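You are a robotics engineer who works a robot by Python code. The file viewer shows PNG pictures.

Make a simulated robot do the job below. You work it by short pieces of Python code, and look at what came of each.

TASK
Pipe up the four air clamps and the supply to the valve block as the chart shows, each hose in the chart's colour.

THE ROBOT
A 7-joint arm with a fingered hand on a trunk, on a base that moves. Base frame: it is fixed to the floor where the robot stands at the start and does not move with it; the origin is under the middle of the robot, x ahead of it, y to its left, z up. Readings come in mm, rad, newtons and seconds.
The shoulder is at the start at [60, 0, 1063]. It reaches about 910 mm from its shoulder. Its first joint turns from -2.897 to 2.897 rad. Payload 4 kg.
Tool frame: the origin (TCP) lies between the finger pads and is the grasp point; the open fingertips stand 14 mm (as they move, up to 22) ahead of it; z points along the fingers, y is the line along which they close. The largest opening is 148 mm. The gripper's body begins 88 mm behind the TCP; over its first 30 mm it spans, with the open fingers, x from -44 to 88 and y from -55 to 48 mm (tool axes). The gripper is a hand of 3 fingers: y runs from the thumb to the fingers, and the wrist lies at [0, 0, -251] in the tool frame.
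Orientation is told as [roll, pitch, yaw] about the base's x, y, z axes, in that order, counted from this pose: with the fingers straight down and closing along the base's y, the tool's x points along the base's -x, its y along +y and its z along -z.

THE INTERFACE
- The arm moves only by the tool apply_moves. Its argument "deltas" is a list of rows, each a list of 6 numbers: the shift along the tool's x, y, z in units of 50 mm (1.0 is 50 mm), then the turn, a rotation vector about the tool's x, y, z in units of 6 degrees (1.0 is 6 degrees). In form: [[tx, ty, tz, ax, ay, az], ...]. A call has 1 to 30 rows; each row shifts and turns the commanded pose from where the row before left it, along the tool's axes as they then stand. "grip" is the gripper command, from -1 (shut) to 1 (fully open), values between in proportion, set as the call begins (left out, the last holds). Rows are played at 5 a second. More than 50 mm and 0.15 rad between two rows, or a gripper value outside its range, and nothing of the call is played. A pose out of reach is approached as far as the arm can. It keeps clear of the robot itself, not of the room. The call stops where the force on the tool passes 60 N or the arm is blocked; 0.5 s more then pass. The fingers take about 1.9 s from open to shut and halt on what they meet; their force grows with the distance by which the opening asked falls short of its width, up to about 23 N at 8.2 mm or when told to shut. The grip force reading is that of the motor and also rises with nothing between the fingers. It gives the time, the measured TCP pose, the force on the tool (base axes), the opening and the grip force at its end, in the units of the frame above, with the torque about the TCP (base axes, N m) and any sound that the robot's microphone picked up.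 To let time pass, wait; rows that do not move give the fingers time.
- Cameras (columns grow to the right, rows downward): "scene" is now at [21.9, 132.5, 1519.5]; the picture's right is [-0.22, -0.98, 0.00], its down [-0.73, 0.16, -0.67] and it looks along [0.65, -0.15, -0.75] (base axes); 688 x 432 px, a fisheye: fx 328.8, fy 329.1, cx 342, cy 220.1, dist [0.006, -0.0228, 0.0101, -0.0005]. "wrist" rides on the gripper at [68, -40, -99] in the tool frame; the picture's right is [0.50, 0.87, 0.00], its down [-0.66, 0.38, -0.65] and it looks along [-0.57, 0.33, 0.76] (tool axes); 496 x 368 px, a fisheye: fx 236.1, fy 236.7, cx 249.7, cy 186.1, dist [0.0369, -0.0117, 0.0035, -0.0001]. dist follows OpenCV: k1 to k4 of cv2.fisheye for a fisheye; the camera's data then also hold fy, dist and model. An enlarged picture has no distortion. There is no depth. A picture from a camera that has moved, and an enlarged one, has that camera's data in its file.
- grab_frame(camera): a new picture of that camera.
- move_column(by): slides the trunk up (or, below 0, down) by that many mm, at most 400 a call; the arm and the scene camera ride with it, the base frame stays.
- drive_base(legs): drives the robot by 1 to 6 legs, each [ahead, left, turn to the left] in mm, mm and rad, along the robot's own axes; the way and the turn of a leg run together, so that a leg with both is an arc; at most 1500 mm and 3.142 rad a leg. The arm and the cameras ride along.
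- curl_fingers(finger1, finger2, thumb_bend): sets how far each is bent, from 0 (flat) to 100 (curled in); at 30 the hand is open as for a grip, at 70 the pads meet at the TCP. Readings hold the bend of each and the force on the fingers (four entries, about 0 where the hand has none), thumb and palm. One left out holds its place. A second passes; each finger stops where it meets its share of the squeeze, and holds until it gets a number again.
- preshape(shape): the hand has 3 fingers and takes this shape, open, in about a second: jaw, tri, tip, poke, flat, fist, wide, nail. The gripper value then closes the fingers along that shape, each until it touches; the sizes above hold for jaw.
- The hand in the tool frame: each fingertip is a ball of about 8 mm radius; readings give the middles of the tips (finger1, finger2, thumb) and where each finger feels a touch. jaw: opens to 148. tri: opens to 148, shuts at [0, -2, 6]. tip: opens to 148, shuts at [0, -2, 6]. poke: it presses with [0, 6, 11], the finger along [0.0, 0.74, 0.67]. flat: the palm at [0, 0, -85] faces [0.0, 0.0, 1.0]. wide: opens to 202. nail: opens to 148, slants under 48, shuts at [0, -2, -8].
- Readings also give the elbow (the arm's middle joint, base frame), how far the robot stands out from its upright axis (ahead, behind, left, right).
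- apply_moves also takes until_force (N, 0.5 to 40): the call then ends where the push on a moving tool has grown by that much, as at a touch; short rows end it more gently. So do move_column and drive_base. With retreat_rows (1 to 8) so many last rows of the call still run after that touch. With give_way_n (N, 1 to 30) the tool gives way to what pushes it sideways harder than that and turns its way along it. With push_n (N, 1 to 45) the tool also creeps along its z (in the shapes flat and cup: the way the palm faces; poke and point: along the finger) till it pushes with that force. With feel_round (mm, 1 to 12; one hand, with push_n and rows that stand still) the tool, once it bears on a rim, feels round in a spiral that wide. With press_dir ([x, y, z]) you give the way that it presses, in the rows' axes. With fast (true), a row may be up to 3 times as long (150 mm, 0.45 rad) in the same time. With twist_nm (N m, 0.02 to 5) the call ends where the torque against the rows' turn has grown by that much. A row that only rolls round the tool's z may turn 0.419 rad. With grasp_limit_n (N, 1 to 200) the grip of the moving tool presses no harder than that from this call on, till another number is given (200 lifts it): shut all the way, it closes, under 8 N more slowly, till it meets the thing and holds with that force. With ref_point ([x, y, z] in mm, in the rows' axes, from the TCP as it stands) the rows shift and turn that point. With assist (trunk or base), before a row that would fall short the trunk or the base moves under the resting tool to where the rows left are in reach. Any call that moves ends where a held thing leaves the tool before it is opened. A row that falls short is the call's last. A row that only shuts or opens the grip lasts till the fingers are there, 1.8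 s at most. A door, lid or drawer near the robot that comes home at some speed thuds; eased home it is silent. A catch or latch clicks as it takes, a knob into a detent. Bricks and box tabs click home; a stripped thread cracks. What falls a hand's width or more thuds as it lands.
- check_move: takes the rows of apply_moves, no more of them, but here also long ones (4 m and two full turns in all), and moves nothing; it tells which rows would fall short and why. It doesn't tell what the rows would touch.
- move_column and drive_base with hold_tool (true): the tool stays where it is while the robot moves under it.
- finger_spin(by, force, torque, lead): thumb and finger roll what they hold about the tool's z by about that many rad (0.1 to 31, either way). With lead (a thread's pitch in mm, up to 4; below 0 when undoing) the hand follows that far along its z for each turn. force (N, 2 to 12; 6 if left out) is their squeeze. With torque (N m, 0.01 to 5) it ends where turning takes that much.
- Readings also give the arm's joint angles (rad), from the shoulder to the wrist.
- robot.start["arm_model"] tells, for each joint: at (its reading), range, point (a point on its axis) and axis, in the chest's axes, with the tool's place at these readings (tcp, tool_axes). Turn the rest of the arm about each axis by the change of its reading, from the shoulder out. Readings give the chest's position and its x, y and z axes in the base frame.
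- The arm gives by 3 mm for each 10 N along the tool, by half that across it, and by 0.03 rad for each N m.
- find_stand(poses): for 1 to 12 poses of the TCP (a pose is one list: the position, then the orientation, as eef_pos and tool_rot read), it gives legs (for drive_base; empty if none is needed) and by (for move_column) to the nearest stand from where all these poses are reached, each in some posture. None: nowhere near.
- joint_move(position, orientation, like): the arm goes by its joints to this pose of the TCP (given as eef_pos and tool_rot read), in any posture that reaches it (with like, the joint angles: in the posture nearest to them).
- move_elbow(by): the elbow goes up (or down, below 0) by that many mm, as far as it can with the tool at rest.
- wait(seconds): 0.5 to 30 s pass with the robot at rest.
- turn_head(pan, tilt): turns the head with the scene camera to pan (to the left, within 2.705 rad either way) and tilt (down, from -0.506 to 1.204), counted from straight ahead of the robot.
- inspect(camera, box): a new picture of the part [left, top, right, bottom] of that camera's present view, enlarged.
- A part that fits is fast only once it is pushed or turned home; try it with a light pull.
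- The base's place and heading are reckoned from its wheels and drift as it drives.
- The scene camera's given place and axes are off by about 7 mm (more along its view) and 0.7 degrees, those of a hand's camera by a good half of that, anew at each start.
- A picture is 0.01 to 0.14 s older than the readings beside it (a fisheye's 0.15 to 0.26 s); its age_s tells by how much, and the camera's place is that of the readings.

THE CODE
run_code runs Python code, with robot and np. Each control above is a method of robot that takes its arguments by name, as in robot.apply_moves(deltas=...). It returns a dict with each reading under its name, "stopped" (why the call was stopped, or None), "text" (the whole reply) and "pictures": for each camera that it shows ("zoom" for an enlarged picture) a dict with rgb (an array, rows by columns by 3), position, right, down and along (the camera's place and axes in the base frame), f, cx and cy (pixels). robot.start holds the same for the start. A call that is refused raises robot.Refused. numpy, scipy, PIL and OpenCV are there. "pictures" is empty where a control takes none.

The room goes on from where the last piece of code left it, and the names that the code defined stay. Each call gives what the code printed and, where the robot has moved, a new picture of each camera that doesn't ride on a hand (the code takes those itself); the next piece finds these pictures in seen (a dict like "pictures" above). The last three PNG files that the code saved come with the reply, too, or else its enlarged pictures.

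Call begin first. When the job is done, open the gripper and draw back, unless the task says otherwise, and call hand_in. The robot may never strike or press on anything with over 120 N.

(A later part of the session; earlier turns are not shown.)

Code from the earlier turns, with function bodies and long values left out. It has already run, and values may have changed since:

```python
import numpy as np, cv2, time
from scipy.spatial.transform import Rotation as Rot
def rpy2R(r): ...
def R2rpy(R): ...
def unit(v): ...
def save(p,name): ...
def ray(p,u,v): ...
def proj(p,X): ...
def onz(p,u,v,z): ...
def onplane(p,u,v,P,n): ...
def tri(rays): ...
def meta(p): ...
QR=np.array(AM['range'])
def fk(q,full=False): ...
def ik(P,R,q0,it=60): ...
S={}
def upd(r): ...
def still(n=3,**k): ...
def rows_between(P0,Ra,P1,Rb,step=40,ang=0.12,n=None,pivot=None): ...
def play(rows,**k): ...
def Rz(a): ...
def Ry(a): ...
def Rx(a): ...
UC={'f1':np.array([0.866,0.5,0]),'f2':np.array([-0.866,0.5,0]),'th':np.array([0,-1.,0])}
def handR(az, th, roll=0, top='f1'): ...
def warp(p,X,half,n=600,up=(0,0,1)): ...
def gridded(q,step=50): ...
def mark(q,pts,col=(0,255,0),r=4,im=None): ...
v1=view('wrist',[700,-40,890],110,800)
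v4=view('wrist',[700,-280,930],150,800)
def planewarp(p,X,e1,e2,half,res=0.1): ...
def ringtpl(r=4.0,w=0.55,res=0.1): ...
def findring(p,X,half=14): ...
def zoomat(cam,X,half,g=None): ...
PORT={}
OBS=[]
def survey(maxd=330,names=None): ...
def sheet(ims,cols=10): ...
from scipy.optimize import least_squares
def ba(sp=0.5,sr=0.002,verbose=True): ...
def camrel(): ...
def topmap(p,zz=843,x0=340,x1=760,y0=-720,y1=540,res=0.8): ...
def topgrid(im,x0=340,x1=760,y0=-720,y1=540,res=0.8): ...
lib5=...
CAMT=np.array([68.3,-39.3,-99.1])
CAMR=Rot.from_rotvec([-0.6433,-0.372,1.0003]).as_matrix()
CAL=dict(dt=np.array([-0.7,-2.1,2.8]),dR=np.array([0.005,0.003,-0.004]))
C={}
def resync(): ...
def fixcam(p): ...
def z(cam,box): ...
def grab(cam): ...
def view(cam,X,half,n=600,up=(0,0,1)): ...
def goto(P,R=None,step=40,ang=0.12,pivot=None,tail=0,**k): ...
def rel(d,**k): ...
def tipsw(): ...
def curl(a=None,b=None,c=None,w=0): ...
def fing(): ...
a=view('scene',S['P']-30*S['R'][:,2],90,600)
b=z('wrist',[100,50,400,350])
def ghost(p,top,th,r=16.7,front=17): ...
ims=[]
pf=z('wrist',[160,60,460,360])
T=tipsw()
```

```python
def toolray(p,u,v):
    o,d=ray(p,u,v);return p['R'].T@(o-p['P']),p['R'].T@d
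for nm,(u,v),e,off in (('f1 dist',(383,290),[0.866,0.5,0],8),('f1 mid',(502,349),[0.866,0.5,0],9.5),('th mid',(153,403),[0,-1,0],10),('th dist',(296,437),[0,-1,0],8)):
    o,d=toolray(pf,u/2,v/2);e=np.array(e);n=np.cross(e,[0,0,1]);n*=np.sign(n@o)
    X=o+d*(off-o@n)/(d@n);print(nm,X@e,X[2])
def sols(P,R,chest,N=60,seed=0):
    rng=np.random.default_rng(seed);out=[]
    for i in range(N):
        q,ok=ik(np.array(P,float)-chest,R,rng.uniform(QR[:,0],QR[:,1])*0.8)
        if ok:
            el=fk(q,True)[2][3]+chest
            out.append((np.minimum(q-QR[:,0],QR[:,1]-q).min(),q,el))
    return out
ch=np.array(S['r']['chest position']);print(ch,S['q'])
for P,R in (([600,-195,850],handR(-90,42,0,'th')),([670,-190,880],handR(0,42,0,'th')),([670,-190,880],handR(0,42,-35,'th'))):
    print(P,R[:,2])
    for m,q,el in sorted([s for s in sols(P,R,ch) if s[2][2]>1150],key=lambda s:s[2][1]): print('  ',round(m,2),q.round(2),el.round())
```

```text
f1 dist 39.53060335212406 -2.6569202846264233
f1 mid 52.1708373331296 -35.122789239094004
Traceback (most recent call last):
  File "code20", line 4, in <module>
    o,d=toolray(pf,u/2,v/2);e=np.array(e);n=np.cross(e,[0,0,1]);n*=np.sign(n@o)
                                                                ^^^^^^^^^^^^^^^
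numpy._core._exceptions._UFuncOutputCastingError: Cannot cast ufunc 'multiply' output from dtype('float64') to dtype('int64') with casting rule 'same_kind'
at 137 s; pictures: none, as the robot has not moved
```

```python
for nm,(u,v),e,off in (('th mid',(153,403),[0,-1.,0],10),('th dist',(296,437),[0,-1.,0],8)):
    o,d=toolray(pf,u/2,v/2);e=np.array(e);n=np.cross(e,[0,0,1]);n*=np.sign(n@o)
    X=o+d*(off-o@n)/(d@n);print(nm,X@e,X[2])
def sols(P,R,chest,N=60,seed=0):
    rng=np.random.default_rng(seed);out=[]
    for i in range(N):
        q,ok=ik(np.array(P,float)-chest,R,rng.uniform(QR[:,0],QR[:,1])*0.8)
        if ok:
            el=fk(q,True)[2][3]+chest
            out.append((np.minimum(q-QR[:,0],QR[:,1]-q).min(),q,el))
    return out
ch=np.array(S['r']['chest position']);print(ch,S['q'])
for P,R in (([600,-195,850],handR(-90,42,0,'th')),([670,-190,880],handR(0,42,0,'th')),([670,-190,880],handR(0,42,-35,'th'))):
    print(P,R[:,2])
    for m,q,el in sorted([s for s in sols(P,R,ch) if s[2][2]>1150 and s[0]>0.2],key=lambda s:s[2][1]): print('  ',round(m,2),q.round(2),el.round())
```

```text
th mid 25.92949899939638 -34.80321486270927
th dist -7.604258589059711 -25.72186708495768
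[   1.1   -0.8 1133.3] [-0.333  1.025 -1.442  2.171  2.002  1.41  -0.911]
[600, -195, 850] [ 0.    -0.669 -0.743]
   0.36 [ 0.68  1.44  1.12  1.42 -1.92  1.65 -0.8 ] [ 344. -185. 1160.]
   0.41 [ 0.65  1.39  1.05  1.42 -1.85  1.6  -0.78] [ 347. -178. 1175.]
   0.5 [ 0.6   1.32  0.93  1.42 -1.75  1.5  -0.76] [ 351. -164. 1196.]
   0.54 [ 0.58  1.29  0.88  1.42  1.44 -1.47  2.38] [ 353. -157. 1205.]
   0.61 [ 0.5   1.22  0.74  1.42  1.56 -1.36  2.39] [ 358. -136. 1225.]
   0.61 [ 0.48  1.2   0.7   1.42  1.59 -1.33  2.39] [ 359. -129. 1230.]
   0.7 [ 0.46  1.18  0.65  1.42 -1.52  1.3  -0.75] [ 360. -123. 1235.]
   0.71 [ 0.45  1.18  0.65  1.42 -1.51  1.3  -0.75] [ 361. -121. 1236.]
   0.62 [ 0.4   1.14  0.55  1.42  1.7  -1.24  2.38] [ 363. -107. 1244.]
   0.62 [ 0.38  1.13  0.52  1.42  1.73 -1.21  2.38] [ 364. -101. 1248.]
   0.83 [ 0.34  1.12  0.46  1.42 -1.37  1.18 -0.77] [ 365.  -91. 1252.]
   0.95 [ 0.21  1.07  0.25  1.42 -1.21  1.05 -0.81] [ 369.  -58. 1263.]
   1.0 [ 0.11  1.06  0.09  1.42 -1.07  0.97 -0.85] [ 371.  -31. 1267.]
   1.0 [ 0.06  1.05  0.01  1.42 -1.    0.93 -0.88] [ 371.  -18. 1268.]
   0.99 [-0.11  1.07 -0.24  1.42 -0.76  0.81 -1.01] [ 373.   24. 1264.]
   0.99 [-0.11  1.07 -0.24  1.42 -0.76  0.81 -1.01] [ 373.   24. 1264.]
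   0.96 [-0.21  1.1  -0.4   1.42 -0.57  0.75 -1.12] [ 373.   50. 1256.]
   0.95 [-0.23  1.11 -0.45  1.42 -0.51  0.74 -1.15] [ 373.   57. 1253.]
   0.87 [-0.37  1.19 -0.68  1.42 -0.17  0.69 -1.37] [ 371.   95. 1232.]
   0.83 [-0.42  1.23 -0.77  1.42 -0.02  0.68 -1.47] [ 369.  110. 1220.]
   0.66 [-0.55  1.4  -1.06  1.42  0.48  0.73 -1.8 ] [ 363.  148. 1173.]
   0.66 [-0.56  1.4  -1.06  1.42  0.49  0.73 -1.81] [ 362.  149. 1172.]
[670, -190, 880] [ 0.669  0.    -0.743]
   0.71 [ 1.17  1.35  1.17  1.73  1.13 -0.56  0.9 ] [ 221. -293. 1193.]
   0.84 [ 1.09  1.2   0.99  1.73 -2.01  0.4  -2.08] [ 237. -271. 1236.]
   0.82 [ 1.03  1.13  0.89  1.73 -2.04  0.32 -1.96] [ 247. -256. 1257.]
   0.79 [ 1.01  1.1   0.85  1.73 -2.07  0.28 -1.9 ] [ 251. -249. 1264.]
   0.84 [ 0.99  1.09  0.82  1.73  1.06 -0.26  1.27] [ 253. -245. 1268.]
   0.84 [ 0.98  1.07  0.8   1.73  1.04 -0.25  1.31] [ 255. -241. 1272.]
   0.84 [ 0.92  1.03  0.72  1.73  0.93 -0.19  1.47] [ 263. -228. 1283.]
   0.84 [ 0.9   1.01  0.68  1.73  0.86 -0.17  1.57] [ 266. -222. 1288.]
   0.27 [0.68 0.91 0.37 1.73 2.59 0.13 0.02] [ 292. -171. 1314.]
   0.27 [ 0.59  0.89  0.25  1.73 -0.87 -0.18 -2.74] [ 301. -151. 1319.]
   0.3 [ 0.58  0.88  0.23  1.73 -0.89 -0.18 -2.7 ] [ 302. -149. 1320.]
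   0.56 [ 0.45  0.87  0.06  1.73 -1.06 -0.27 -2.44] [ 315. -121. 1323.]
   0.79 [0.44 0.87 0.04 1.73 2.07 0.28 0.72] [ 316. -118. 1323.]
   0.84 [ 0.01  0.96 -0.54  1.73  2.02  0.61  1.11] [ 354.  -21. 1302.]
   0.84 [-0.    0.96 -0.56  1.73 -1.12 -0.62 -2.03] [ 355.  -19. 1301.]
   0.83 [-0.04  0.98 -0.61  1.73  2.03  0.65  1.14] [ 358.  -10. 1296.]
   0.84 [-0.21  1.11 -0.86  1.73 -1.05 -0.83 -1.86] [ 372.   36. 1262.]
   0.59 [-0.4   1.45 -1.28  1.73  2.28  1.16  1.56] [ 384.   98. 1162.]
[670, -190, 880] [ 0.669 -0.426 -0.609]
   0.68 [ 0.98  1.38  1.12  1.83  0.61 -1.12  1.05] [ 273. -261. 1180.]
   0.4 [ 0.85  1.18  0.88  1.83 -2.46  0.97 -1.86] [ 294. -222. 1241.]
   0.73 [ 0.84  1.17  0.87  1.83  0.68 -0.96  1.29] [ 295. -220. 1243.]
   0.41 [ 0.8   1.13  0.81  1.83 -2.45  0.93 -1.8 ] [ 299. -209. 1254.]
   0.73 [ 0.73  1.07  0.71  1.83  0.7  -0.87  1.43] [ 307. -189. 1271.]
   0.42 [ 0.71  1.06  0.69  1.83 -2.44  0.86 -1.69] [ 308. -185. 1273.]
   0.73 [ 0.71  1.06  0.68  1.83  0.71 -0.85  1.45] [ 309. -184. 1274.]
   0.43 [ 0.7   1.05  0.66  1.83 -2.44  0.84 -1.67] [ 310. -180. 1277.]
   0.43 [ 0.61  1.    0.54  1.83 -2.44  0.78 -1.57] [ 318. -157. 1290.]
   0.43 [ 0.58  0.98  0.5   1.83 -2.44  0.76 -1.54] [ 320. -148. 1294.]
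   0.41 [ 0.47  0.94  0.36  1.83 -2.45  0.69 -1.42] [ 328. -121. 1305.]
   0.73 [ 0.4   0.92  0.27  1.83  0.68 -0.66  1.79] [ 331. -105. 1309.]
   0.3 [ 0.14  0.9  -0.05  1.83 -2.56  0.53 -1.04] [ 344.  -44. 1314.]
   0.73 [ 0.05  0.91 -0.17  1.83  0.52 -0.49  2.23] [ 348.  -22. 1312.]
   0.62 [-0.04  0.92 -0.28  1.83  0.45 -0.46  2.38] [ 351.    1. 1308.]
   0.36 [-0.17  0.97 -0.45  1.83  0.29 -0.41  2.64] [ 355.   34. 1298.]
   0.21 [ 2.66 -1.19  2.25  1.83 -0.3  -0.42 -2.71] [ 358.  123. 1239.]
   0.6 [-0.57  1.3  -1.02  1.83 -0.47 -0.47 -2.41] [ 356.  150. 1207.]
   0.21 [-0.58  1.31 -1.04  1.83  2.65  0.48  0.77] [ 355.  153. 1202.]
   0.26 [-0.6   1.36 -1.09  1.83  2.6   0.5   0.88] [ 353.  161. 1188.]
at 137 s; pictures: none, as the robot has not moved
```

```python
def jm(P,R,like):
    r=upd(robot.joint_move(position=list(map(float,P)),orientation=list(map(float,R2rpy(R))),like=list(map(float,like))))
    C['P']=np.array(P,float);C['R']=R
    print('jm',S['P'],S['q'],r['elbow'],r['text'].split('time:')[0]);return r
def jpath(q0,q1,ch):
    return np.array([fk(q0+(q1-q0)*t)[0]+ch for t in np.linspace(0,1,9)])
goto([450,-330,1120],handR(0,35,0,'f1'))
Rt=handR(-60,42,0,'th');Pt=np.array([450,-480,1080.])
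q1,ok=ik(Pt-ch,Rt,[0.9,1.0,0.6,1.8,1.56,-1.0,2.0]);print(S['q'],q1,ok);print(jpath(S['q'],q1,ch).round())
```

```text
[-0.119  0.922 -1.656  1.852  1.527  1.578 -0.712] [ 1.429  0.532  0.786  1.784  1.871 -0.513  1.212] True
[[ 452. -329. 1123.]
 [ 449. -386. 1054.]
 [ 448. -424.  998.]
 [ 451. -449.  960.]
 [ 458. -466.  944.]
 [ 465. -477.  951.]
 [ 468. -484.  979.]
 [ 464. -486. 1024.]
 [ 450. -480. 1080.]]
at 138 s; pictures: scene
```

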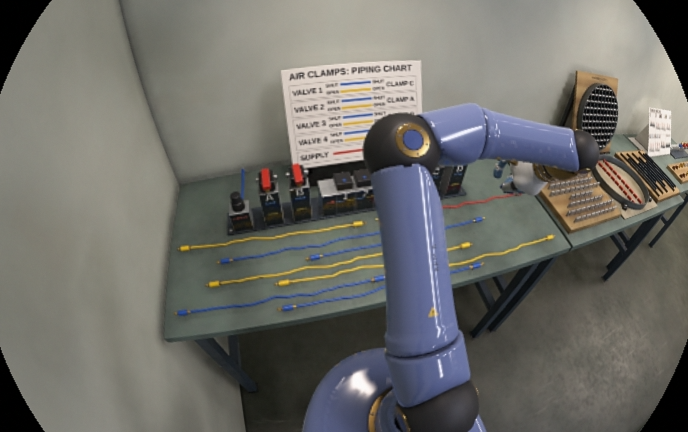

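```python
try:
    jm(Pt,Rt,q1)
except robot.Refused as e:
    print(e)
print(S['q'])
```

```text
jm [ 449.9 -480.6 1079.7] [ 1.391  0.517  0.731  1.78   1.897 -0.487  1.203] [117.6, -184.7, 1414.4] 
[ 1.391  0.517  0.731  1.78   1.897 -0.487  1.203]
at 142 s; pictures: scene
```

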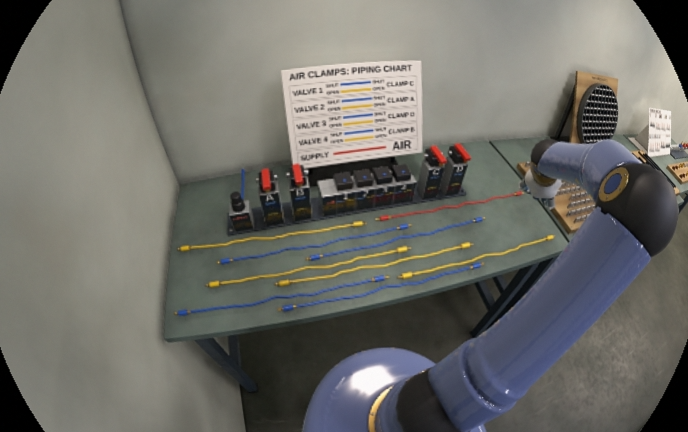

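```python
Rp=handR(-90,42,0,'th')
goto([515,-540,900],Rp,tail=2);print(S['P'],S['q'],S['r']['elbow'],tipsw())
rel([0,0,-30],tail=2);print(S['P'],tipsw(),S['F'])
r=rel([0,0,-30],step=1.5,until_force=2);print(r['text']);print(tipsw())
r=still(4);print(S['P'],tipsw(),r['mean force']);fing()
save(grab('wrist'),'a.png')
```

```text
[ 516.1 -540.7  899.2] [ 0.929  1.126  0.454  1.178  1.693 -0.864  1.768] [263.7, -245.5, 1250.9] [[ 496.076 -536.84   886.825]
 [ 535.872 -535.769  886.199]
 [ 515.571 -494.276  908.975]]
[ 514.6 -540.6  871.9] [[ 494.576 -536.74   859.525]
 [ 534.372 -535.669  858.899]
 [ 514.071 -494.176  881.675]] [0.1 0.1 0.2]
STOPPED: stopped in row 9: the force on the tool changed by as much as was asked; the commanded pose now lies on the row's line, as far along as the tool got
time: 147.0
eef_pos: [514.6, -539.2, 861.4]
tool_rot: [-0.736, 0.0, 0.002]
force: [-0.2, 1.4, 3.7]
moment: [0.03, -0.01, 0.01]
gripper_width: 36.1
grasp_force: 1.9
shape: fingers
bend: [62.0, 62.0, 100.0]
finger forces: [1.5, 2.2, 0.1, 0.1, 0.1, 0.1]
fingertips: [[19.0, 12.0, 5.7], [-18.9, 10.6, 7.0], [0.0, 28.0, -39.1]]
touch: [[15.5, 14.6, 14.9], [-15.6, 15.5, 16.2], -]
joint angles: [0.908, 1.196, 0.419, 1.152, 1.651, -0.831, 1.827]
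elbow: [272.0, -245.2, 1226.8]
joints allow a turn about the tool's z of: [1.222, -4.712]
trunk travel left (down, up): [-569.0, 21.0]
robot x, y, heading: [-5.0, -0.2, 0.001]
stands out: [574.0, 285.0, 323.0, 548.0]
chest position: [0.2, 0.5, 1134.7]
chest axes: [[1.0, 0.0, 0.0002], [0.0, 1.0, -0.0001], [-0.0002, 0.0001, 1.0]]
head pan, tilt: [-0.222, 0.841]
stopped in row 9: the force on the tool changed by as much as was asked; the commanded pose now lies on the row's line, as far along as the tool got
[[ 495.59  -534.171  849.119]
 [ 533.494 -536.005  849.096]
 [ 514.506 -492.199  871.582]]
[ 514.7 -539.6  861.9] [[ 495.69  -534.571  849.619]
 [ 533.392 -535.435  848.582]
 [ 514.307 -492.865  870.299]] [0.15, -0.59, 3.54]
bend [62.0, 62.0, 100.0] ff [1.8, 1.7, 0.0, 0.1, 0.0, 0.1] tips [[19.0, 12.0, 5.7], [-18.7, 12.0, 7.1], [0.3, 29.0, -37.6]] w 36.1 gf 2.1 F [-0.6, -0.8, 3.8]
at 148 s; pictures: scene, a.png
```

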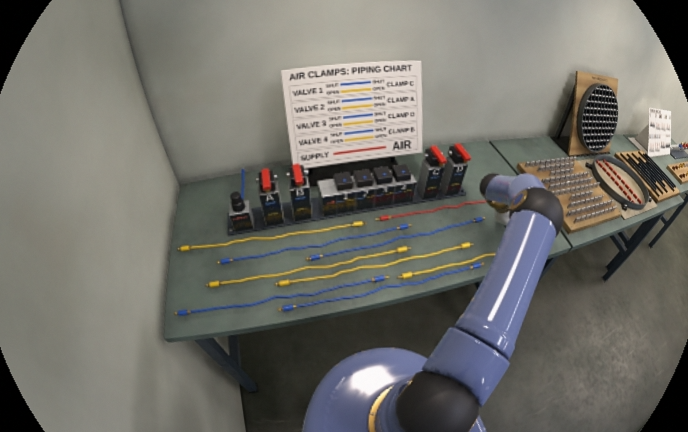

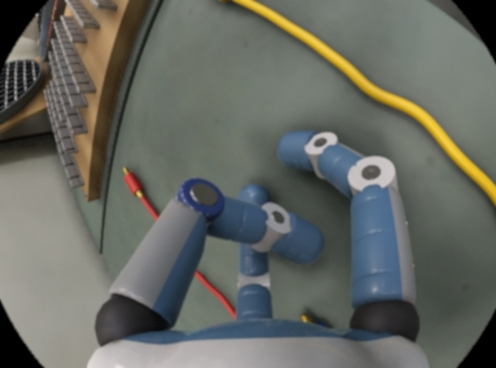

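```python
rel([0,0,45])
goto([570,-445,900],Rp,tail=2)
X=np.array([570,-445,846.5])
va=view('wrist',X,40,700,up=(1,0,0))
goto([545,-480,905],handR(0,42,0,'th'),tail=2);print(S['q'])
vb=view('wrist',X,40,700,up=(1,0,0))
save(np.hstack([gridded(va),gridded(vb)]),'a.png')
```

```text
STOPPED: stopped in row 2: the held thing left the tool; the commanded pose is now the measured one
[1.1   1.038 0.199 1.26  0.829 0.613 1.471]
at 154 s; pictures: scene, a.png
```

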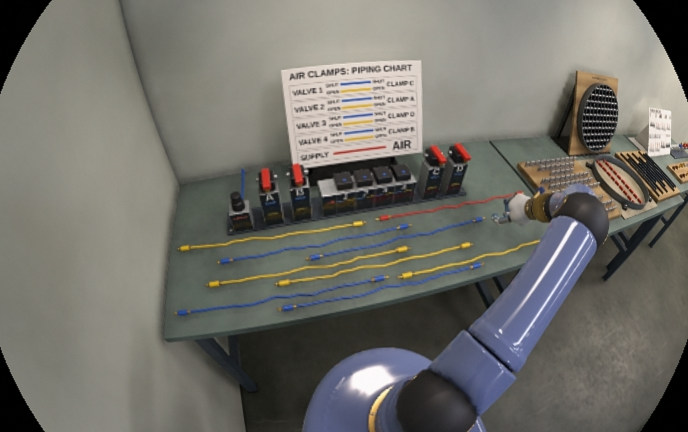

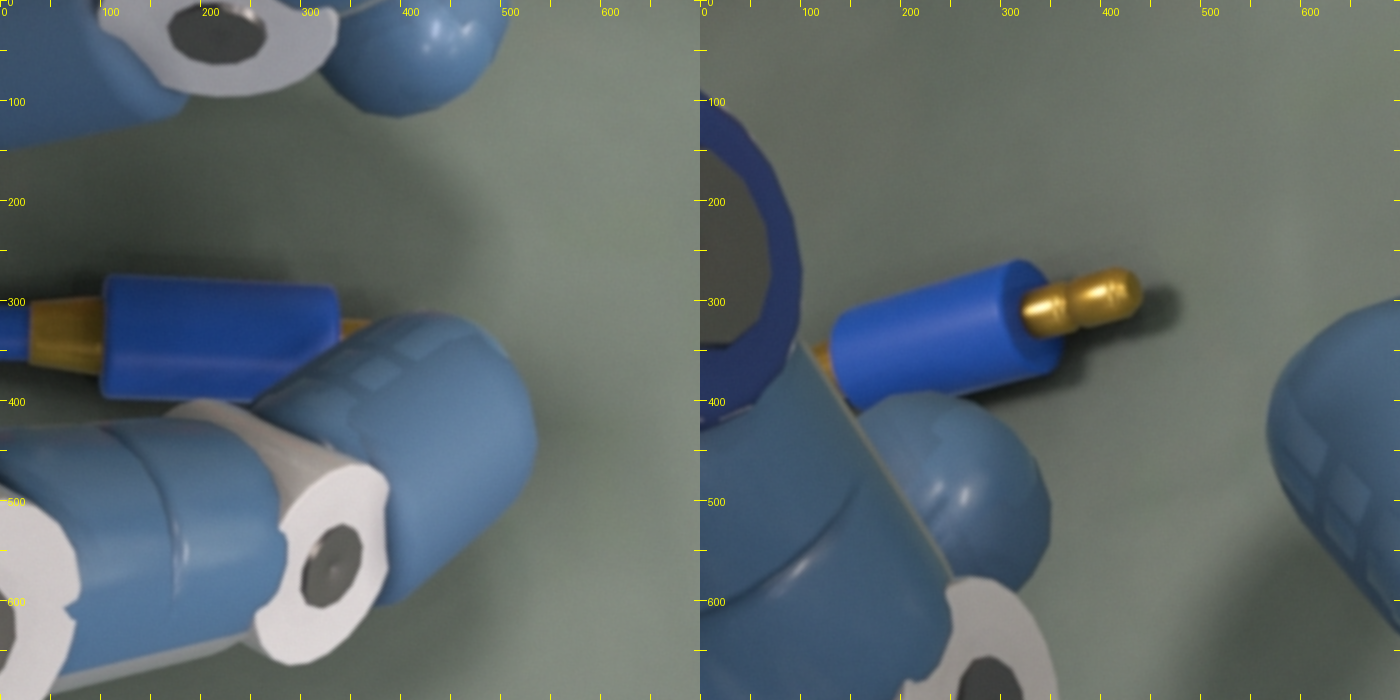

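```python
lib6=r'''
from scipy.optimize import minimize
DIM=dict(rb=6.6,Lb=26.,rt=3.0,Lt=14.,Lf=8.,rf0=4.3,rf1=3.4)
_a=np.linspace(0,2*np.pi,28,endpoint=False)
def plugparts(F,d,D=None):
    # F: centre of the body's front face, d: axis toward the tip
    D=D or DIM
    e1=unit(np.cross(d,[0.13,0.21,0.97]));e2=np.cross(d,e1);c=np.cos(_a)[:,None]*e1+np.sin(_a)[:,None]*e2
    def part(pr): return np.vstack([F+d*s+c*r for s,r in pr])
    rb,Lb,rt,Lt,Lf=D['rb'],D['Lb'],D['rt'],D['Lt'],D['Lf']
    return [part([(0,rb-.4),(-.5,rb),(-Lb+.5,rb),(-Lb,rb-.4)]),part([(0,rt),(Lt-2.6,rt),(Lt-1.2,rt*.83),(Lt-.3,rt*.48),(Lt,rt*.15)]),part([(-Lb,D['rf0']),(-Lb-Lf,D['rf1'])])]
def hulls(p,F,d,D=None): return [cv2.convexHull(proj(p,X).astype(np.float32))[:,0] for X in plugparts(F,d,D)]
def masks(p,col):
    hsv=cv2.cvtColor(p['rgb'],cv2.COLOR_RGB2HSV).astype(float);h=hsv[...,0]*2;s=hsv[...,1]/255;v=hsv[...,2]
    brass=(h>25)&(h<58)&(s>0.42)&(v>55)
    hl=(h>25)&(h<62)&(v>175)&(s>0.15)
    if col=='b': body=(h>214)&(h<240)&(s>0.55)&(v>60)
    elif col=='r': body=((h<16)|(h>345))&(s>0.5)&(v>70)
    else: body=brass
    m=brass|hl|body
    fin=((h>192)&(h<=222)&(s>0.25)&(v>55))|((s<0.13)&(v>150))
    W=np.where(m,1.,np.where(fin,0.,-1.)).astype(np.float32)
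    W2=np.where(body,1.,np.where(m|fin,0.,-1.)).astype(np.float32)
    return W,W2
def score(p,W,F,d,D=None):
    im=np.zeros(W.shape,np.uint8)
    for h in hulls(p,F,d,D): cv2.fillConvexPoly(im,np.clip(np.round(h*16),-1e6,1e6).astype(np.int32),255,cv2.LINE_AA,4)
    return float(cv2.sumElems(cv2.multiply(im.astype(np.float32),W))[0])/255
def overlay(p,F,d,D=None,im=None,col=(0,255,0)):
    im=(p['rgb'] if im is None else im).copy()
    for h in hulls(p,F,d,D): cv2.polylines(im,[np.round(h*16).astype(np.int32)],True,col,1,cv2.LINE_AA,4)
    return im
def dirv(az,el=0): a,e=np.radians([az,el]);return np.array([np.cos(a)*np.cos(e),np.sin(a)*np.cos(e),np.sin(e)])
def nm(f,x0,st,rounds=3):
    x=np.array(x0,float);st=np.array(st,float)
    for k in range(rounds):
        s=minimize(f,x,method='Nelder-Mead',options=dict(initial_simplex=np.vstack([x,x+np.diag(st)*(-1)**k]),xatol=0.01,fatol=0.5,maxfev=250*len(x)));x=s.x;st=st*0.5
    return x,s.fun
'''
open('lib6.py','w').write(lib6); exec(lib6)
Ws=[masks(v,'b')[0] for v in (va,vb)]
def f(x):
    D=dict(DIM,rb=x[5],Lb=x[6],Lt=x[7],rt=x[8])
    return -sum(score(v,W,x[:3],dirv(x[3],x[4]),D) for v,W in zip((va,vb),Ws))
print(tri([ray(va,338,342),ray(vb,333,314)]))
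x,_=nm(f,[*tri([ray(va,338,342),ray(vb,333,314)])[0],-90,0,6.6,26,14,3],[1,1,1,3,3,.3,1,1,.2],4);print(x)
D=dict(DIM,rb=x[5],Lb=x[6],Lt=x[7],rt=x[8])
save(np.hstack([overlay(v,x[:3],dirv(x[3],x[4]),D) for v in (va,vb)])[150:550],'a.png')
```

```text
(array([ 572.618, -443.554,  847.003]), [1.807829440692998, 1.8078294406930937])
[ 573.463 -440.875  845.257  -81.907    0.334    7.342   23.459   15.41     2.154]
at 154 s; pictures: a.png
```

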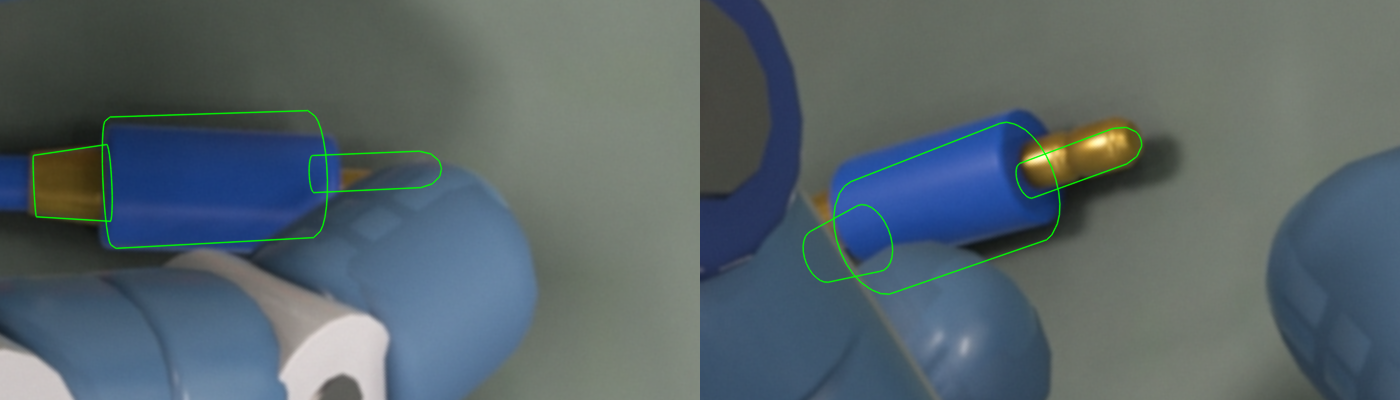

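```python
def goto(P,R=None,step=40,ang=0.12,pivot=None,tail=0,cont=False,**k):
    if R is None: R=C['R']
    P=np.array(P,float)
    r=play(rows_between(C['P'],C['R'],P,R,step,ang,pivot=pivot)+[[0]*6]*tail,**k)
    e=np.linalg.norm(S['P']-P);ea=Rot.from_matrix(S['R'].T@R).magnitude()
    head=r['text'].split('time:')[0].strip()
    if r.get('stopped') or 'short' in head or e>8:
        if not r.get('stopped'): print('goto off by',S['P']-P,round(ea,3), head)
        resync()
        if cont and 'held thing left' in (r.get('stopped') or ''): return goto(P,R,step,ang,pivot,tail,False,**k)
    else:
        C['P']=P;C['R']=R
    return r
OB2=[]
for o in OBS:
    R=o['R'];Pc=o['o']-R@CAMT
    OB2.append(dict(n=o['n'],k=o['k'],P=(o['P']+Pc)/2,R=R,dtool=R.T@o['d']))
def survey2(maxd=330):
    g=grab('wrist');ims=[];k=max(o['k'] for o in OB2)+1
    for n,X in PORT.items():
        d=X-g['position']
        if np.linalg.norm(d)>maxd or unit(d)[0]<0.3 or unit(d)@g['along']<0.55: continue
        p=zoomat('wrist',X,20,g)
        if p is None: continue
        Y,s,r,im=findring(p,X)
        cv2.putText(im,f'{n} {s:.2f}',(4,30),0,1.0,(255,255,0),2);ims.append(cv2.resize(im,(80,80)))
        if s>0.75:
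            dt=Rot.from_rotvec(CAL['dR']).as_matrix().T@p['R'].T@unit(Y-p['position'])
            OB2.append(dict(n=n,k=k,P=p['P'],R=p['R'],dtool=dt))
    return ims
ims=[]
for P,R in (([590,-380,930],handR(0,42,0,'th')),([590,-330,930],handR(35,50,0,'th')),([590,-250,930],handR(40,40,0,'th')),([590,-150,930],handR(20,20,0,'th')),([590,-100,930],handR(0,65,0,'th')),([590,-200,920],handR(0,50,30,'th')),([560,-200,930],handR(-30,55,30,'th')),([590,-200,930],handR(0,45,-30,'th'))):
    c=robot.check_move(deltas=rows_between(C['P'],C['R'],np.array(P,float),R,n=10))
    if 'every row' not in c['text']: print('skip',P,c['text'][:200]);continue
    goto(P,R,tail=3);print(S['P']-C['P'],S['q'],S['r']['elbow']);ims+=survey2()
save(sheet(ims,16),'a.png')
```

```text
[-0.2 -1.4 -1.6] [1.002 0.876 0.283 1.529 0.922 0.407 1.47 ] [220.6, -230.5, 1317.1]
[ 0.   0.9 -3.1] [1.073 1.07  0.365 1.25  0.714 0.929 1.162] [221.3, -266.1, 1261.4]
[-0.3 -0.1 -0.8] [0.932 0.899 0.332 1.471 0.625 0.792 1.267] [236.2, -220.1, 1309.9]
[ 0.2  2.3 -2.2] [ 0.349  0.663 -0.035  1.728  0.496  0.539  2.012] [282.8, -83.8, 1373.8]
[-0.7 -0.2 -1. ] [ 1.349  1.41   1.145  2.311  0.059 -0.867  1.766] [165.3, -323.4, 1171.5]
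[-0.1 -1.3 -0.3] [1.454 1.189 1.016 1.895 0.461 0.119 1.911] [129.0, -315.9, 1240.5]
[ 0.2  1.6 -2.8] [ 1.595  1.532  1.278  2.3    0.302 -0.876  2.072] [87.6, -333.6, 1136.1]
[-1.7  0.8 -2.8] [ 1.121  0.995  0.977  2.173  0.585 -0.909  1.419] [215.2, -246.8, 1297.3]
at 168 s; pictures: scene, a.png
```

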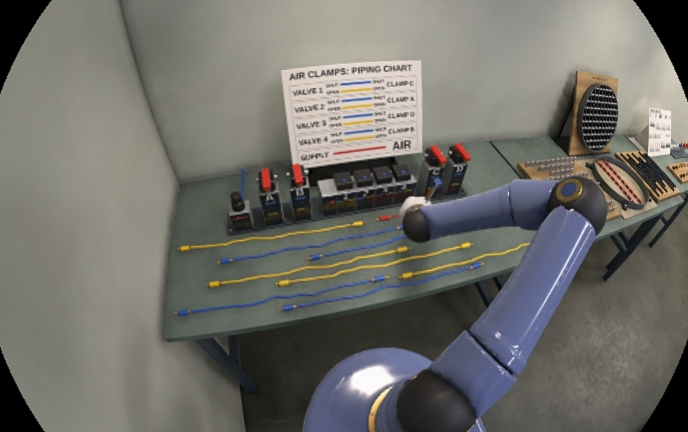

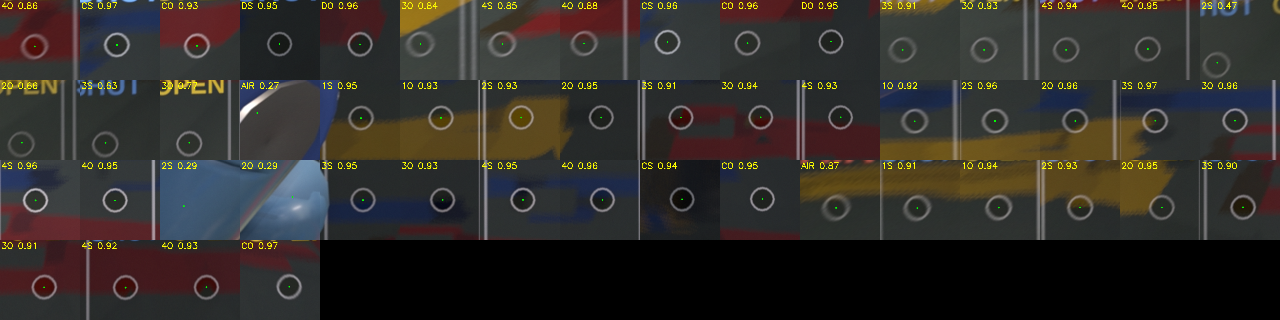

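```python
LAY={'AIR':(0,0)}
for i,n in enumerate(['1S','1O','2S','2O','3S','3O','4S','4O']): LAY[n]=(-30*(i+1),0)
LAY.update(CS=(-325,40),CO=(-325,-5),DS=(-410,40),DO=(-410,-5),BS=(85,40),BO=(85,-5),AS=(170,40),AO=(170,-5),SUP=(255,-5))
def ba2(obs,sp=0.6,sr=0.0015):
    ks=sorted(set(o['k'] for o in obs));nP=len(ks)
    def ports(x):
        Rb=Rz(x[9]);return {n:x[6:9]+Rb@np.array([0,y if n!='SUP' else x[10],zz]) for n,(y,zz) in LAY.items()}
    def res(x):
        dt=x[:3];dR=Rot.from_rotvec(x[3:6]/100).as_matrix();X=ports(x);e=x[11:].reshape(-1,6);out=[]
        Es=Rot.from_rotvec(e[:,3:]*sr).as_matrix()
        for o in obs:
            i=ks.index(o['k']);R=Es[i]@o['R']
            c=o['P']+e[i,:3]*sp+R@(CAMT+dt);d=R@dR@o['dtool']
            out.append(np.cross(X[o['n']]-c,d)/0.15)
        return np.r_[np.concatenate(out),e.ravel(),dt/5,x[3:6]/0.7]
    x0=np.r_[np.zeros(6),PORT['AIR'],0.7,255,np.zeros(6*nP)]
    s=least_squares(res,x0,loss='soft_l1');x=s.x;cov=np.linalg.inv(s.jac.T@s.jac)
    print(x[:11],'\nsd',np.sqrt(np.diag(cov))[:11],'rms',np.sqrt(np.mean(s.fun[:3*len(obs)]**2))*0.15)
    print(np.c_[x[11:].reshape(-1,6)[:,:3]*sp,x[11:].reshape(-1,6)[:,3:]*sr*1000].round(1))
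    return x,ports(x)
x2,PP=ba2(OB2)
for n in PP: print(n,PP[n])
```

```text
[ -1.122  -2.256  -2.495   0.505   0.353  -0.429 685.243  24.335 882.972   0.872 264.986] 
sd [0.282 0.29  0.736 0.092 0.096 0.067 0.591 0.187 0.467 0.044 0.265] rms 0.032697902913615205
[[-0.6  0.1 -0.4 -0.7  0.7  1.2]
 [ 0.2 -0.1  0.6 -0.6 -0.5  0.5]
 [ 0.7  0.6  0.3  0.1 -0.6  0.3]
 [ 0.6 -0.3  0.1  0.3 -0.3 -0.2]
 [ 0.5  0.3 -0.2  0.8 -0.   0. ]
 [ 0.3 -0.1 -0.  -0.1 -0.1  0.2]
 [-0.   0.3  0.3 -0.  -0.2  0.2]
 [-0.4  0.  -0.4 -1.2  0.5  0.4]
 [-0.2 -0.7  0.1 -2.4  0.1 -0.1]
 [ 0.6 -0.8 -0.1 -0.4 -0.3 -0.2]
 [ 0.4 -0.  -0.6 -0.1  0.2  0.1]
 [-0.2  0.2  0.2 -0.2 -0.   0.2]
 [-0.2  0.4  0.1  0.9 -0.1 -0.5]
 [-0.1 -0.4 -0.6 -0.6  0.3 -1.2]
 [-0.5 -0.2 -0.2 -0.1  0.2  0.2]
 [-0.1 -0.8 -0.2 -0.1  0.2 -0.3]
 [-0.1  0.3  0.1  0.5 -0.  -0.3]
 [-0.8 -0.   0.3  1.6 -0.   0.3]
 [-0.3  0.3  0.3  1.6 -0.2  0. ]
 [ 0.9  0.4  0.2 -0.2 -0.3 -0.4]]
AIR [685.243  24.335 882.972]
1S [685.699  -5.661 882.972]
1O [686.156 -35.658 882.972]
2S [686.613 -65.654 882.972]
2O [687.069 -95.651 882.972]
3S [ 687.526 -125.647  882.972]
3O [ 687.983 -155.644  882.972]
4S [ 688.44  -185.64   882.972]
4O [ 688.896 -215.637  882.972]
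CS [ 690.19  -300.627  922.972]
CO [ 690.19  -300.627  877.972]
DS [ 691.485 -385.617  922.972]
DO [ 691.485 -385.617  877.972]
BS [683.949 109.325 922.972]
BO [683.949 109.325 877.972]
AS [682.654 194.316 922.972]
AO [682.654 194.316 877.972]
SUP [681.208 289.291 877.972]
at 168 s; pictures: none, as the robot has not moved
```

```python
old=CAL['dt'].copy()
CAL['dt']=x2[:3].copy();CAL['dR']=x2[3:6]/100;PORT.update(PP);BAZ=x2[9];BN=dirv(BAZ)
for v in (va,vb): v['position']=v['position']+v['R']@(CAL['dt']-old)
print(tri([ray(va,338,342),ray(vb,333,314)]))
def f(x):
    D=dict(DIM,rb=x[5],Lb=x[6],Lt=x[7],rt=x[8])
    return -sum(score(v,W,x[:3]+s*np.array([0,x[9],0]),dirv(x[3],x[4]),D) for v,W,s in zip((va,vb),Ws,(1,-1)))
x,_=nm(f,[*tri([ray(va,338,342),ray(vb,333,314)])[0],-90,0,6.6,26,14,3,0],[1,1,1,3,3,.3,1,1,.2,.5],5);print(x)
D=dict(DIM,rb=x[5],Lb=x[6],Lt=x[7],rt=x[8])
save(np.hstack([overlay(v,x[:3]+s*np.array([0,x[9],0]),dirv(x[3],x[4]),D) for v,s in zip((va,vb),(1,-1))])[150:550],'a.png')
```

```text
(array([ 572.311, -440.669,  848.214]), [0.006854081420266929, 0.006854081420212664])
[ 572.411 -439.936  847.308  -87.31     0.943    6.715   25.855   14.485    2.788    0.034]
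at 168 s; pictures: a.png
```

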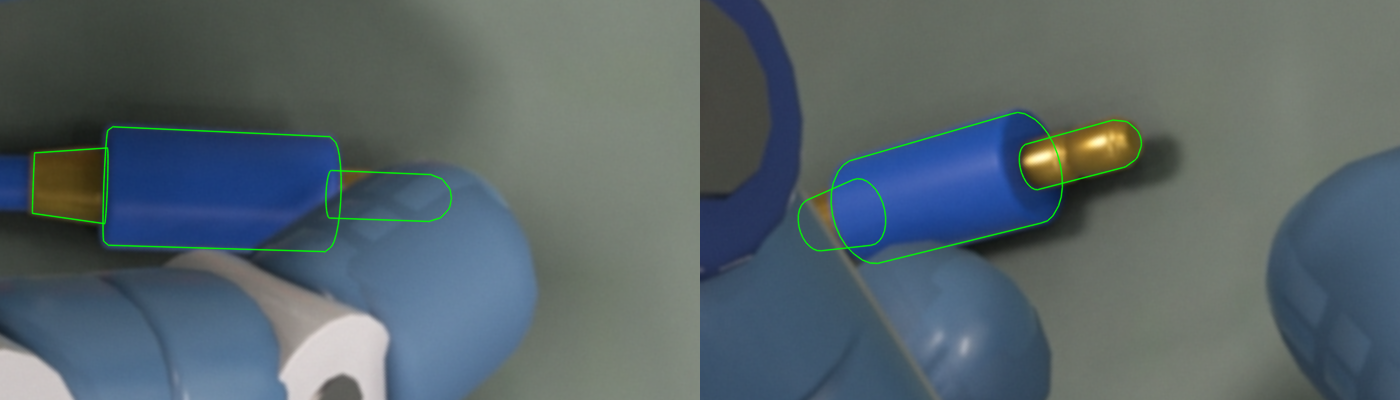

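```python
DIM.update(rb=6.85,Lb=26.,rt=2.9,Lt=14.5)
ZP=847.;ZT=849.2
def Mtool(r): return np.array([0,r/2,6.])
def rbend(b): return 8.3+(70-b)*1.78
def fittable(p,col,F0,az0,zz=ZP,wide=True):
    W=masks(p,col)[0]
    f=lambda x:-score(p,W,np.array([x[0],x[1],zz]),dirv(x[2]))
    best=(np.array([F0[0],F0[1],az0],float),0)
    if wide:
        c=[(f([F0[0]+i,F0[1]+j,az0+a]),i,j,a) for i in range(-15,16,5) for j in range(-15,16,5) for a in (-24,-12,0,12,24)]
        _,i,j,a=min(c);best=(np.array([F0[0]+i,F0[1]+j,az0+a],float),0)
    x,s=nm(f,best[0],[2,2,5],3)
    F=np.array([x[0],x[1],zz]);full=score(p,np.ones_like(W),F,dirv(x[2]))
    return F,x[2],-s/full
def findplug(col,F0,az0,half=45,n=450,wide=True,cam='wrist'):
    F0=np.array([F0[0],F0[1],ZP]);v=view(cam,F0-10*dirv(az0),half,n,up=(1,0,0))
    F,az,q=fittable(v,col,F0,az0,wide=wide);print('plug',F,round(az,1),'q',round(q,2))
    return F,az,overlay(v,F,dirv(az))
goto([600,-90,900],handR(0,35,0,'th'),tail=2)
curl(68.5,68.5,100,w=0.5);fing()
F,az,im=findplug('y',[636,-58],-90,half=60,n=600);save(im,'a.png')
```

```text
bend [68.0, 68.0, 100.0] ff [0.1, 0.0, 0.0, 0.0, 0.0, 0.0] tips [[10.3, 6.4, 5.9], [-10.1, 6.2, 5.7], [-0.3, 28.3, -40.2]] w 37.6 gf 0.1 F [-0.9, 0.7, 0.2]
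plug [636.056 -59.502 847.   ] -91.6 q 0.98
at 172 s; pictures: scene, a.png
```

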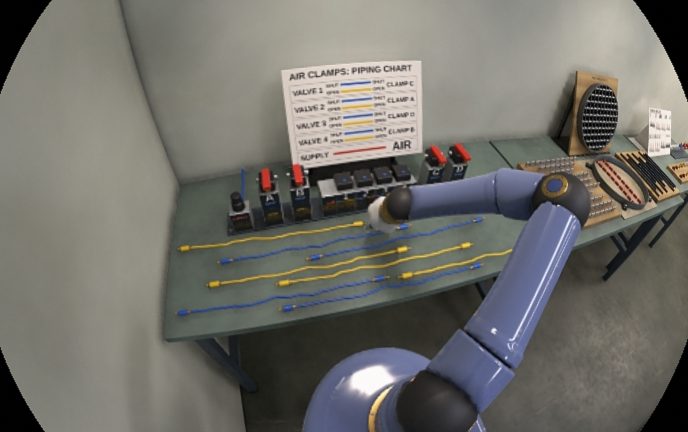

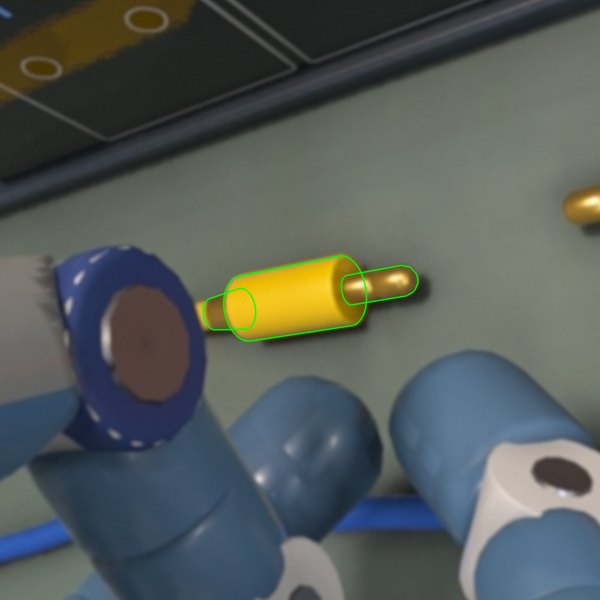

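```python
def gotoM(M,R,b,**k): return goto(np.array(M,float)-R@Mtool(rbend(b)),R,**k)
Rn=handR(0,35,0,'th')
gotoM([618,-77,875],Rn,68,tail=1)
gotoM([618,-77,853.5],Rn,68,step=8,tail=2);print(tipsw(),S['F'])
gotoM([643,-75,853.5],Rn,68,step=4,tail=1,until_force=4);print(tipsw(),S['F'])
gotoM([630,-80,856],Rn,68,cont=True)
goto([600,-90,900],Rn,tail=2,cont=True)
F,az,im=findplug('y',[645,-58],-70,half=60,n=600);save(im,'a.png')
```

```text
[[617.036 -85.849 848.035]
 [618.419 -64.833 849.043]
 [573.421 -76.009 872.418]] [-0.2  0.5  0. ]
[[641.136 -85.149 850.935]
 [642.187 -63.536 851.711]
 [597.411 -74.81  875.119]] [ 0.3 -0.4  0.4]
plug [654.545 -58.628 847.   ] -83.1 q 0.98
at 178 s; pictures: scene, a.png
```

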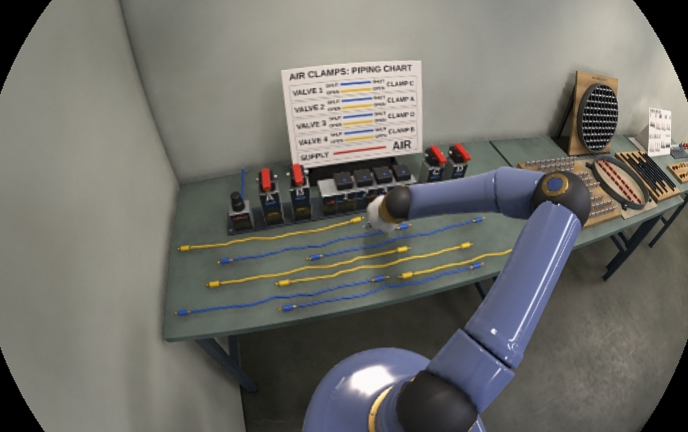

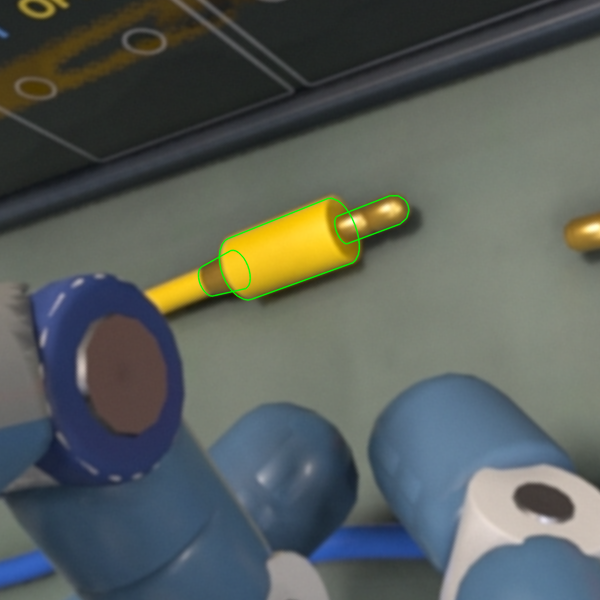

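```python
def tmap(p,x0,x1,y0,y1,res=0.5,zz=844,step=50):
    im=topmap(p,zz,x0,x1,y0,y1,res)
    for y in range(int(np.ceil(y0/step))*step,int(y1),step):
        u=int((y1-y)/res);cv2.putText(im,str(y),(u-15,12),0,0.4,(255,255,0),1)
        for x in range(int(np.ceil(x0/step))*step,int(x1),step): cv2.drawMarker(im,(u,int((x1-x)/res)),(255,255,255),cv2.MARKER_CROSS,7,1)
    for x in range(int(np.ceil(x0/step))*step,int(x1),step):
        cv2.putText(im,str(x),(2,int((x1-x)/res)+4),0,0.4,(255,255,0),1)
    return im
goto([560,30,950],handR(0,35,0,'th'),tail=2)
save(tmap(grab('wrist'),480,720,-230,150),'a.png');print(S['P']-C['P'],S['q'])
```

```text
[-1.2  2.1 -2.8] [ 0.897  0.916  1.236  2.231  1.192 -0.808  1.599]
at 180 s; pictures: scene, a.png
```

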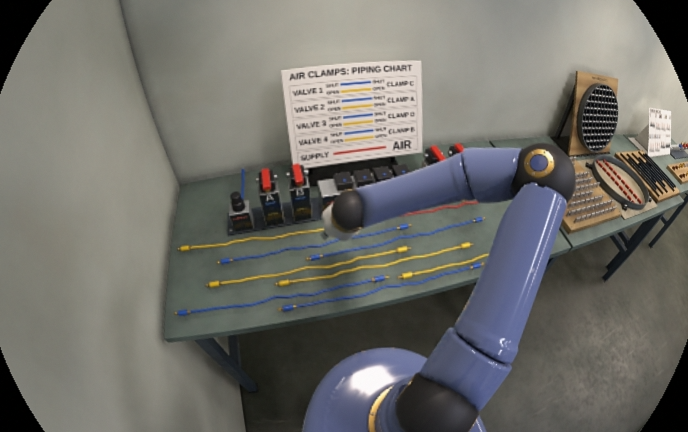

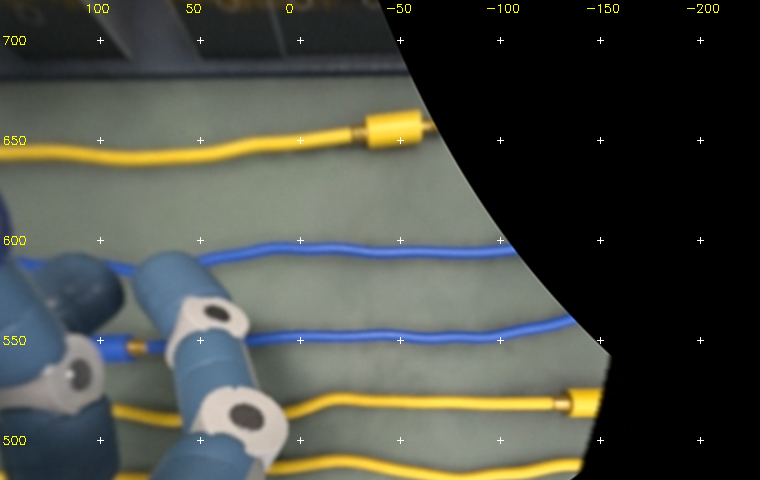

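```python
def fine(P,R=None,n=1,**k):
    for i in range(n):
        resync();r=goto(P,R,tail=2,**k)
    return r
def fineM(M,R,b,**k): return fine(np.array(M,float)-R@Mtool(rbend(b)),R,**k)
def sweep(A,B,az,th,zt=851.,b=68):
    R=handR(az,th,0,'th')
    gotoM([*A,880],R,b,tail=2,cont=True);fineM([*A,862],R,b)
    gotoM([*A,zt],R,b,step=4,tail=1,until_force=3);print(tipsw()[:2],S['F'])
    gotoM([*B,zt],R,b,step=6,tail=1,until_force=5,cont=True);print(tipsw()[:2],S['F'])
    d=unit(np.array(A)-np.array(B))*4
    gotoM([*(np.array(B)+d),885],R,b,cont=True)
sweep([612,-10],[585,-10],0,20)
sweep([662,22],[628,22],0,32)
goto([560,-60,950],handR(0,35,0,'th'),tail=2)
save(tmap(grab('wrist'),480,720,-230,150),'a.png')
```

```text
[[609.777 -20.124 851.512]
 [611.226   1.476 851.938]] [0.3 0.  0. ]
[[582.755 -20.814 853.47 ]
 [583.332  -0.115 853.001]] [0.5 0.5 0.8]
STOPPED: stopped in row 4: the force on the tool changed by as much as was asked; the commanded pose now lies on the row's line, as far along as the tool got
[[664.455  10.178 849.993]
 [663.408  29.68  849.963]] [1.6 0.6 3.6]
STOPPED: stopped in row 6: the held thing left the tool; the commanded pose is now the measured one
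[[626.366  12.188 850.935]
 [626.89   32.586 850.491]] [-0.2 -0.6  0.4]
at 195 s; pictures: scene, a.png
```

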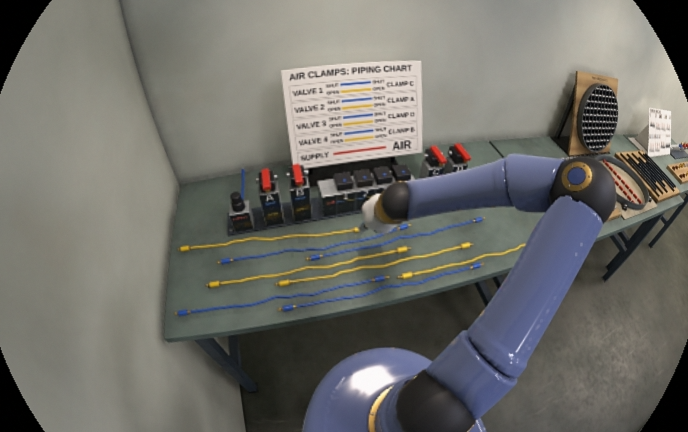

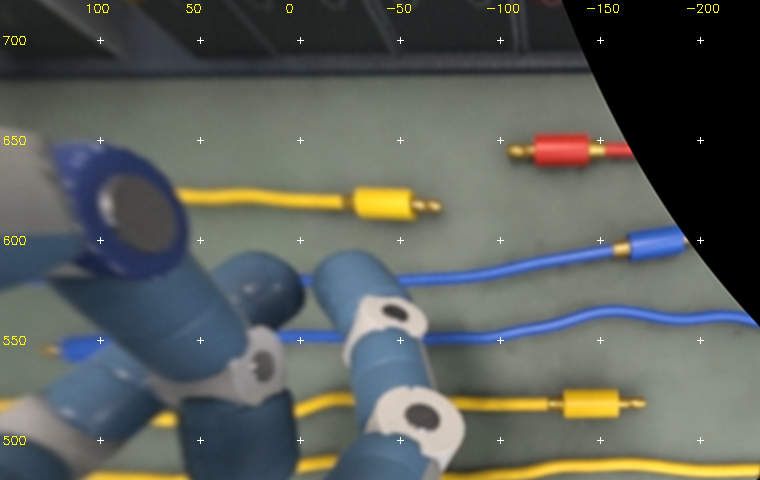

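```python
vv=view('wrist',[690,-300,980],90,600);save(gridded(mark(vv,[PORT['CS'],PORT['CO']])),'a.png')
v4c=dict(v4);v4c['position']=v4['position']+v4['R']@CAL['dt']
for nm_,uv,y in (('handle front top left',(512,150),-292),('handle front bottom left',(512,183),-292),('pad bottom',(498,218),-300),('body top front left',(408,290),-275)):
    print(nm_,onplane(v4c,*uv,[0,y,0],np.array([0,1.,0])))
v1c=dict(v1);v1c['position']=v1['position']+v1['R']@CAL['dt']
print('block top',onplane(v1c,55,390,PORT['AIR'],BN),'solenoid',onplane(v1c,238,312,[0,0,933],np.array([0,0,1.])),onplane(v1c,235,232,[691,0,0],np.array([1.,0,0])))
```

```text
Traceback (most recent call last):
  File "code34", line 1, in <module>
    vv=view('wrist',[690,-300,980],90,600);save(gridded(mark(vv,[PORT['CS'],PORT['CO']])),'a.png')
Refused: -59 is not a number from 0 to 368
at 195 s; pictures: none, as the robot has not moved
```

```python
v4c=dict(v4);v4c['position']=v4['position']+v4['R']@CAL['dt']
for nm_,uv,y in (('handle front top left',(512,150),-292),('handle front bottom left',(512,183),-292),('pad bottom',(498,218),-300),('body top front left',(408,290),-275)):
    print(nm_,onplane(v4c,*uv,[0,y,0],np.array([0,1.,0])))
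v1c=dict(v1);v1c['position']=v1['position']+v1['R']@CAL['dt']
print('block top',onplane(v1c,55,390,PORT['AIR'],BN),'solenoid',onplane(v1c,238,312,[0,0,933],np.array([0,0,1.])),onplane(v1c,235,232,[691,0,0],np.array([1.,0,0])))
```

```text
handle front top left [ 663.107 -292.    1027.115]
handle front bottom left [ 662.186 -292.    1017.454]
pad bottom [ 673.013 -300.    1001.69 ]
body top front left [ 689.197 -275.     978.829]
block top [684.921  45.433 934.557] solenoid [699.089   1.304 933.   ] [691.      0.076 964.092]
at 195 s; pictures: none, as the robot has not moved
```

```python
curl(62,62,100)
Rp=handR(-90,27,0,'th')
gotoM([600,-50,930],handR(-50,27,0,'th'),62,tail=1)
gotoM([612,-85,885],Rp,62,tail=2);print(S['q'],S['r']['elbow'])
F,az,im=findplug('y',[618,-55],-94);
Rp=handR(az,27,0,'th');d=dirv(az)
Mg=F-d*17.5
Pg=Mg-Rp@Mtool(17.2)
goto(Pg+[0,0,25],Rp,tail=2);fine(Pg+[0,0,14],Rp)
F,az,im2=findplug('y',F,az,wide=False)
print(tipsw(),Mg)
save(np.hstack([im,im2]),'a.png')
```

```text
[ 0.483  1.138  0.909  1.4    1.798 -1.367  2.313] [352.9, -120.9, 1254.9]
plug [616.047 -57.772 847.   ] -91.7 q 0.93
plug [614.925 -57.137 847.   ] -93.0 q 0.95
[[595.339 -34.806 860.147]
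 [634.035 -35.562 859.55 ]
 [615.679   0.371 890.235]] [616.576 -40.28  847.   ]
at 202 s; pictures: scene, a.png
```

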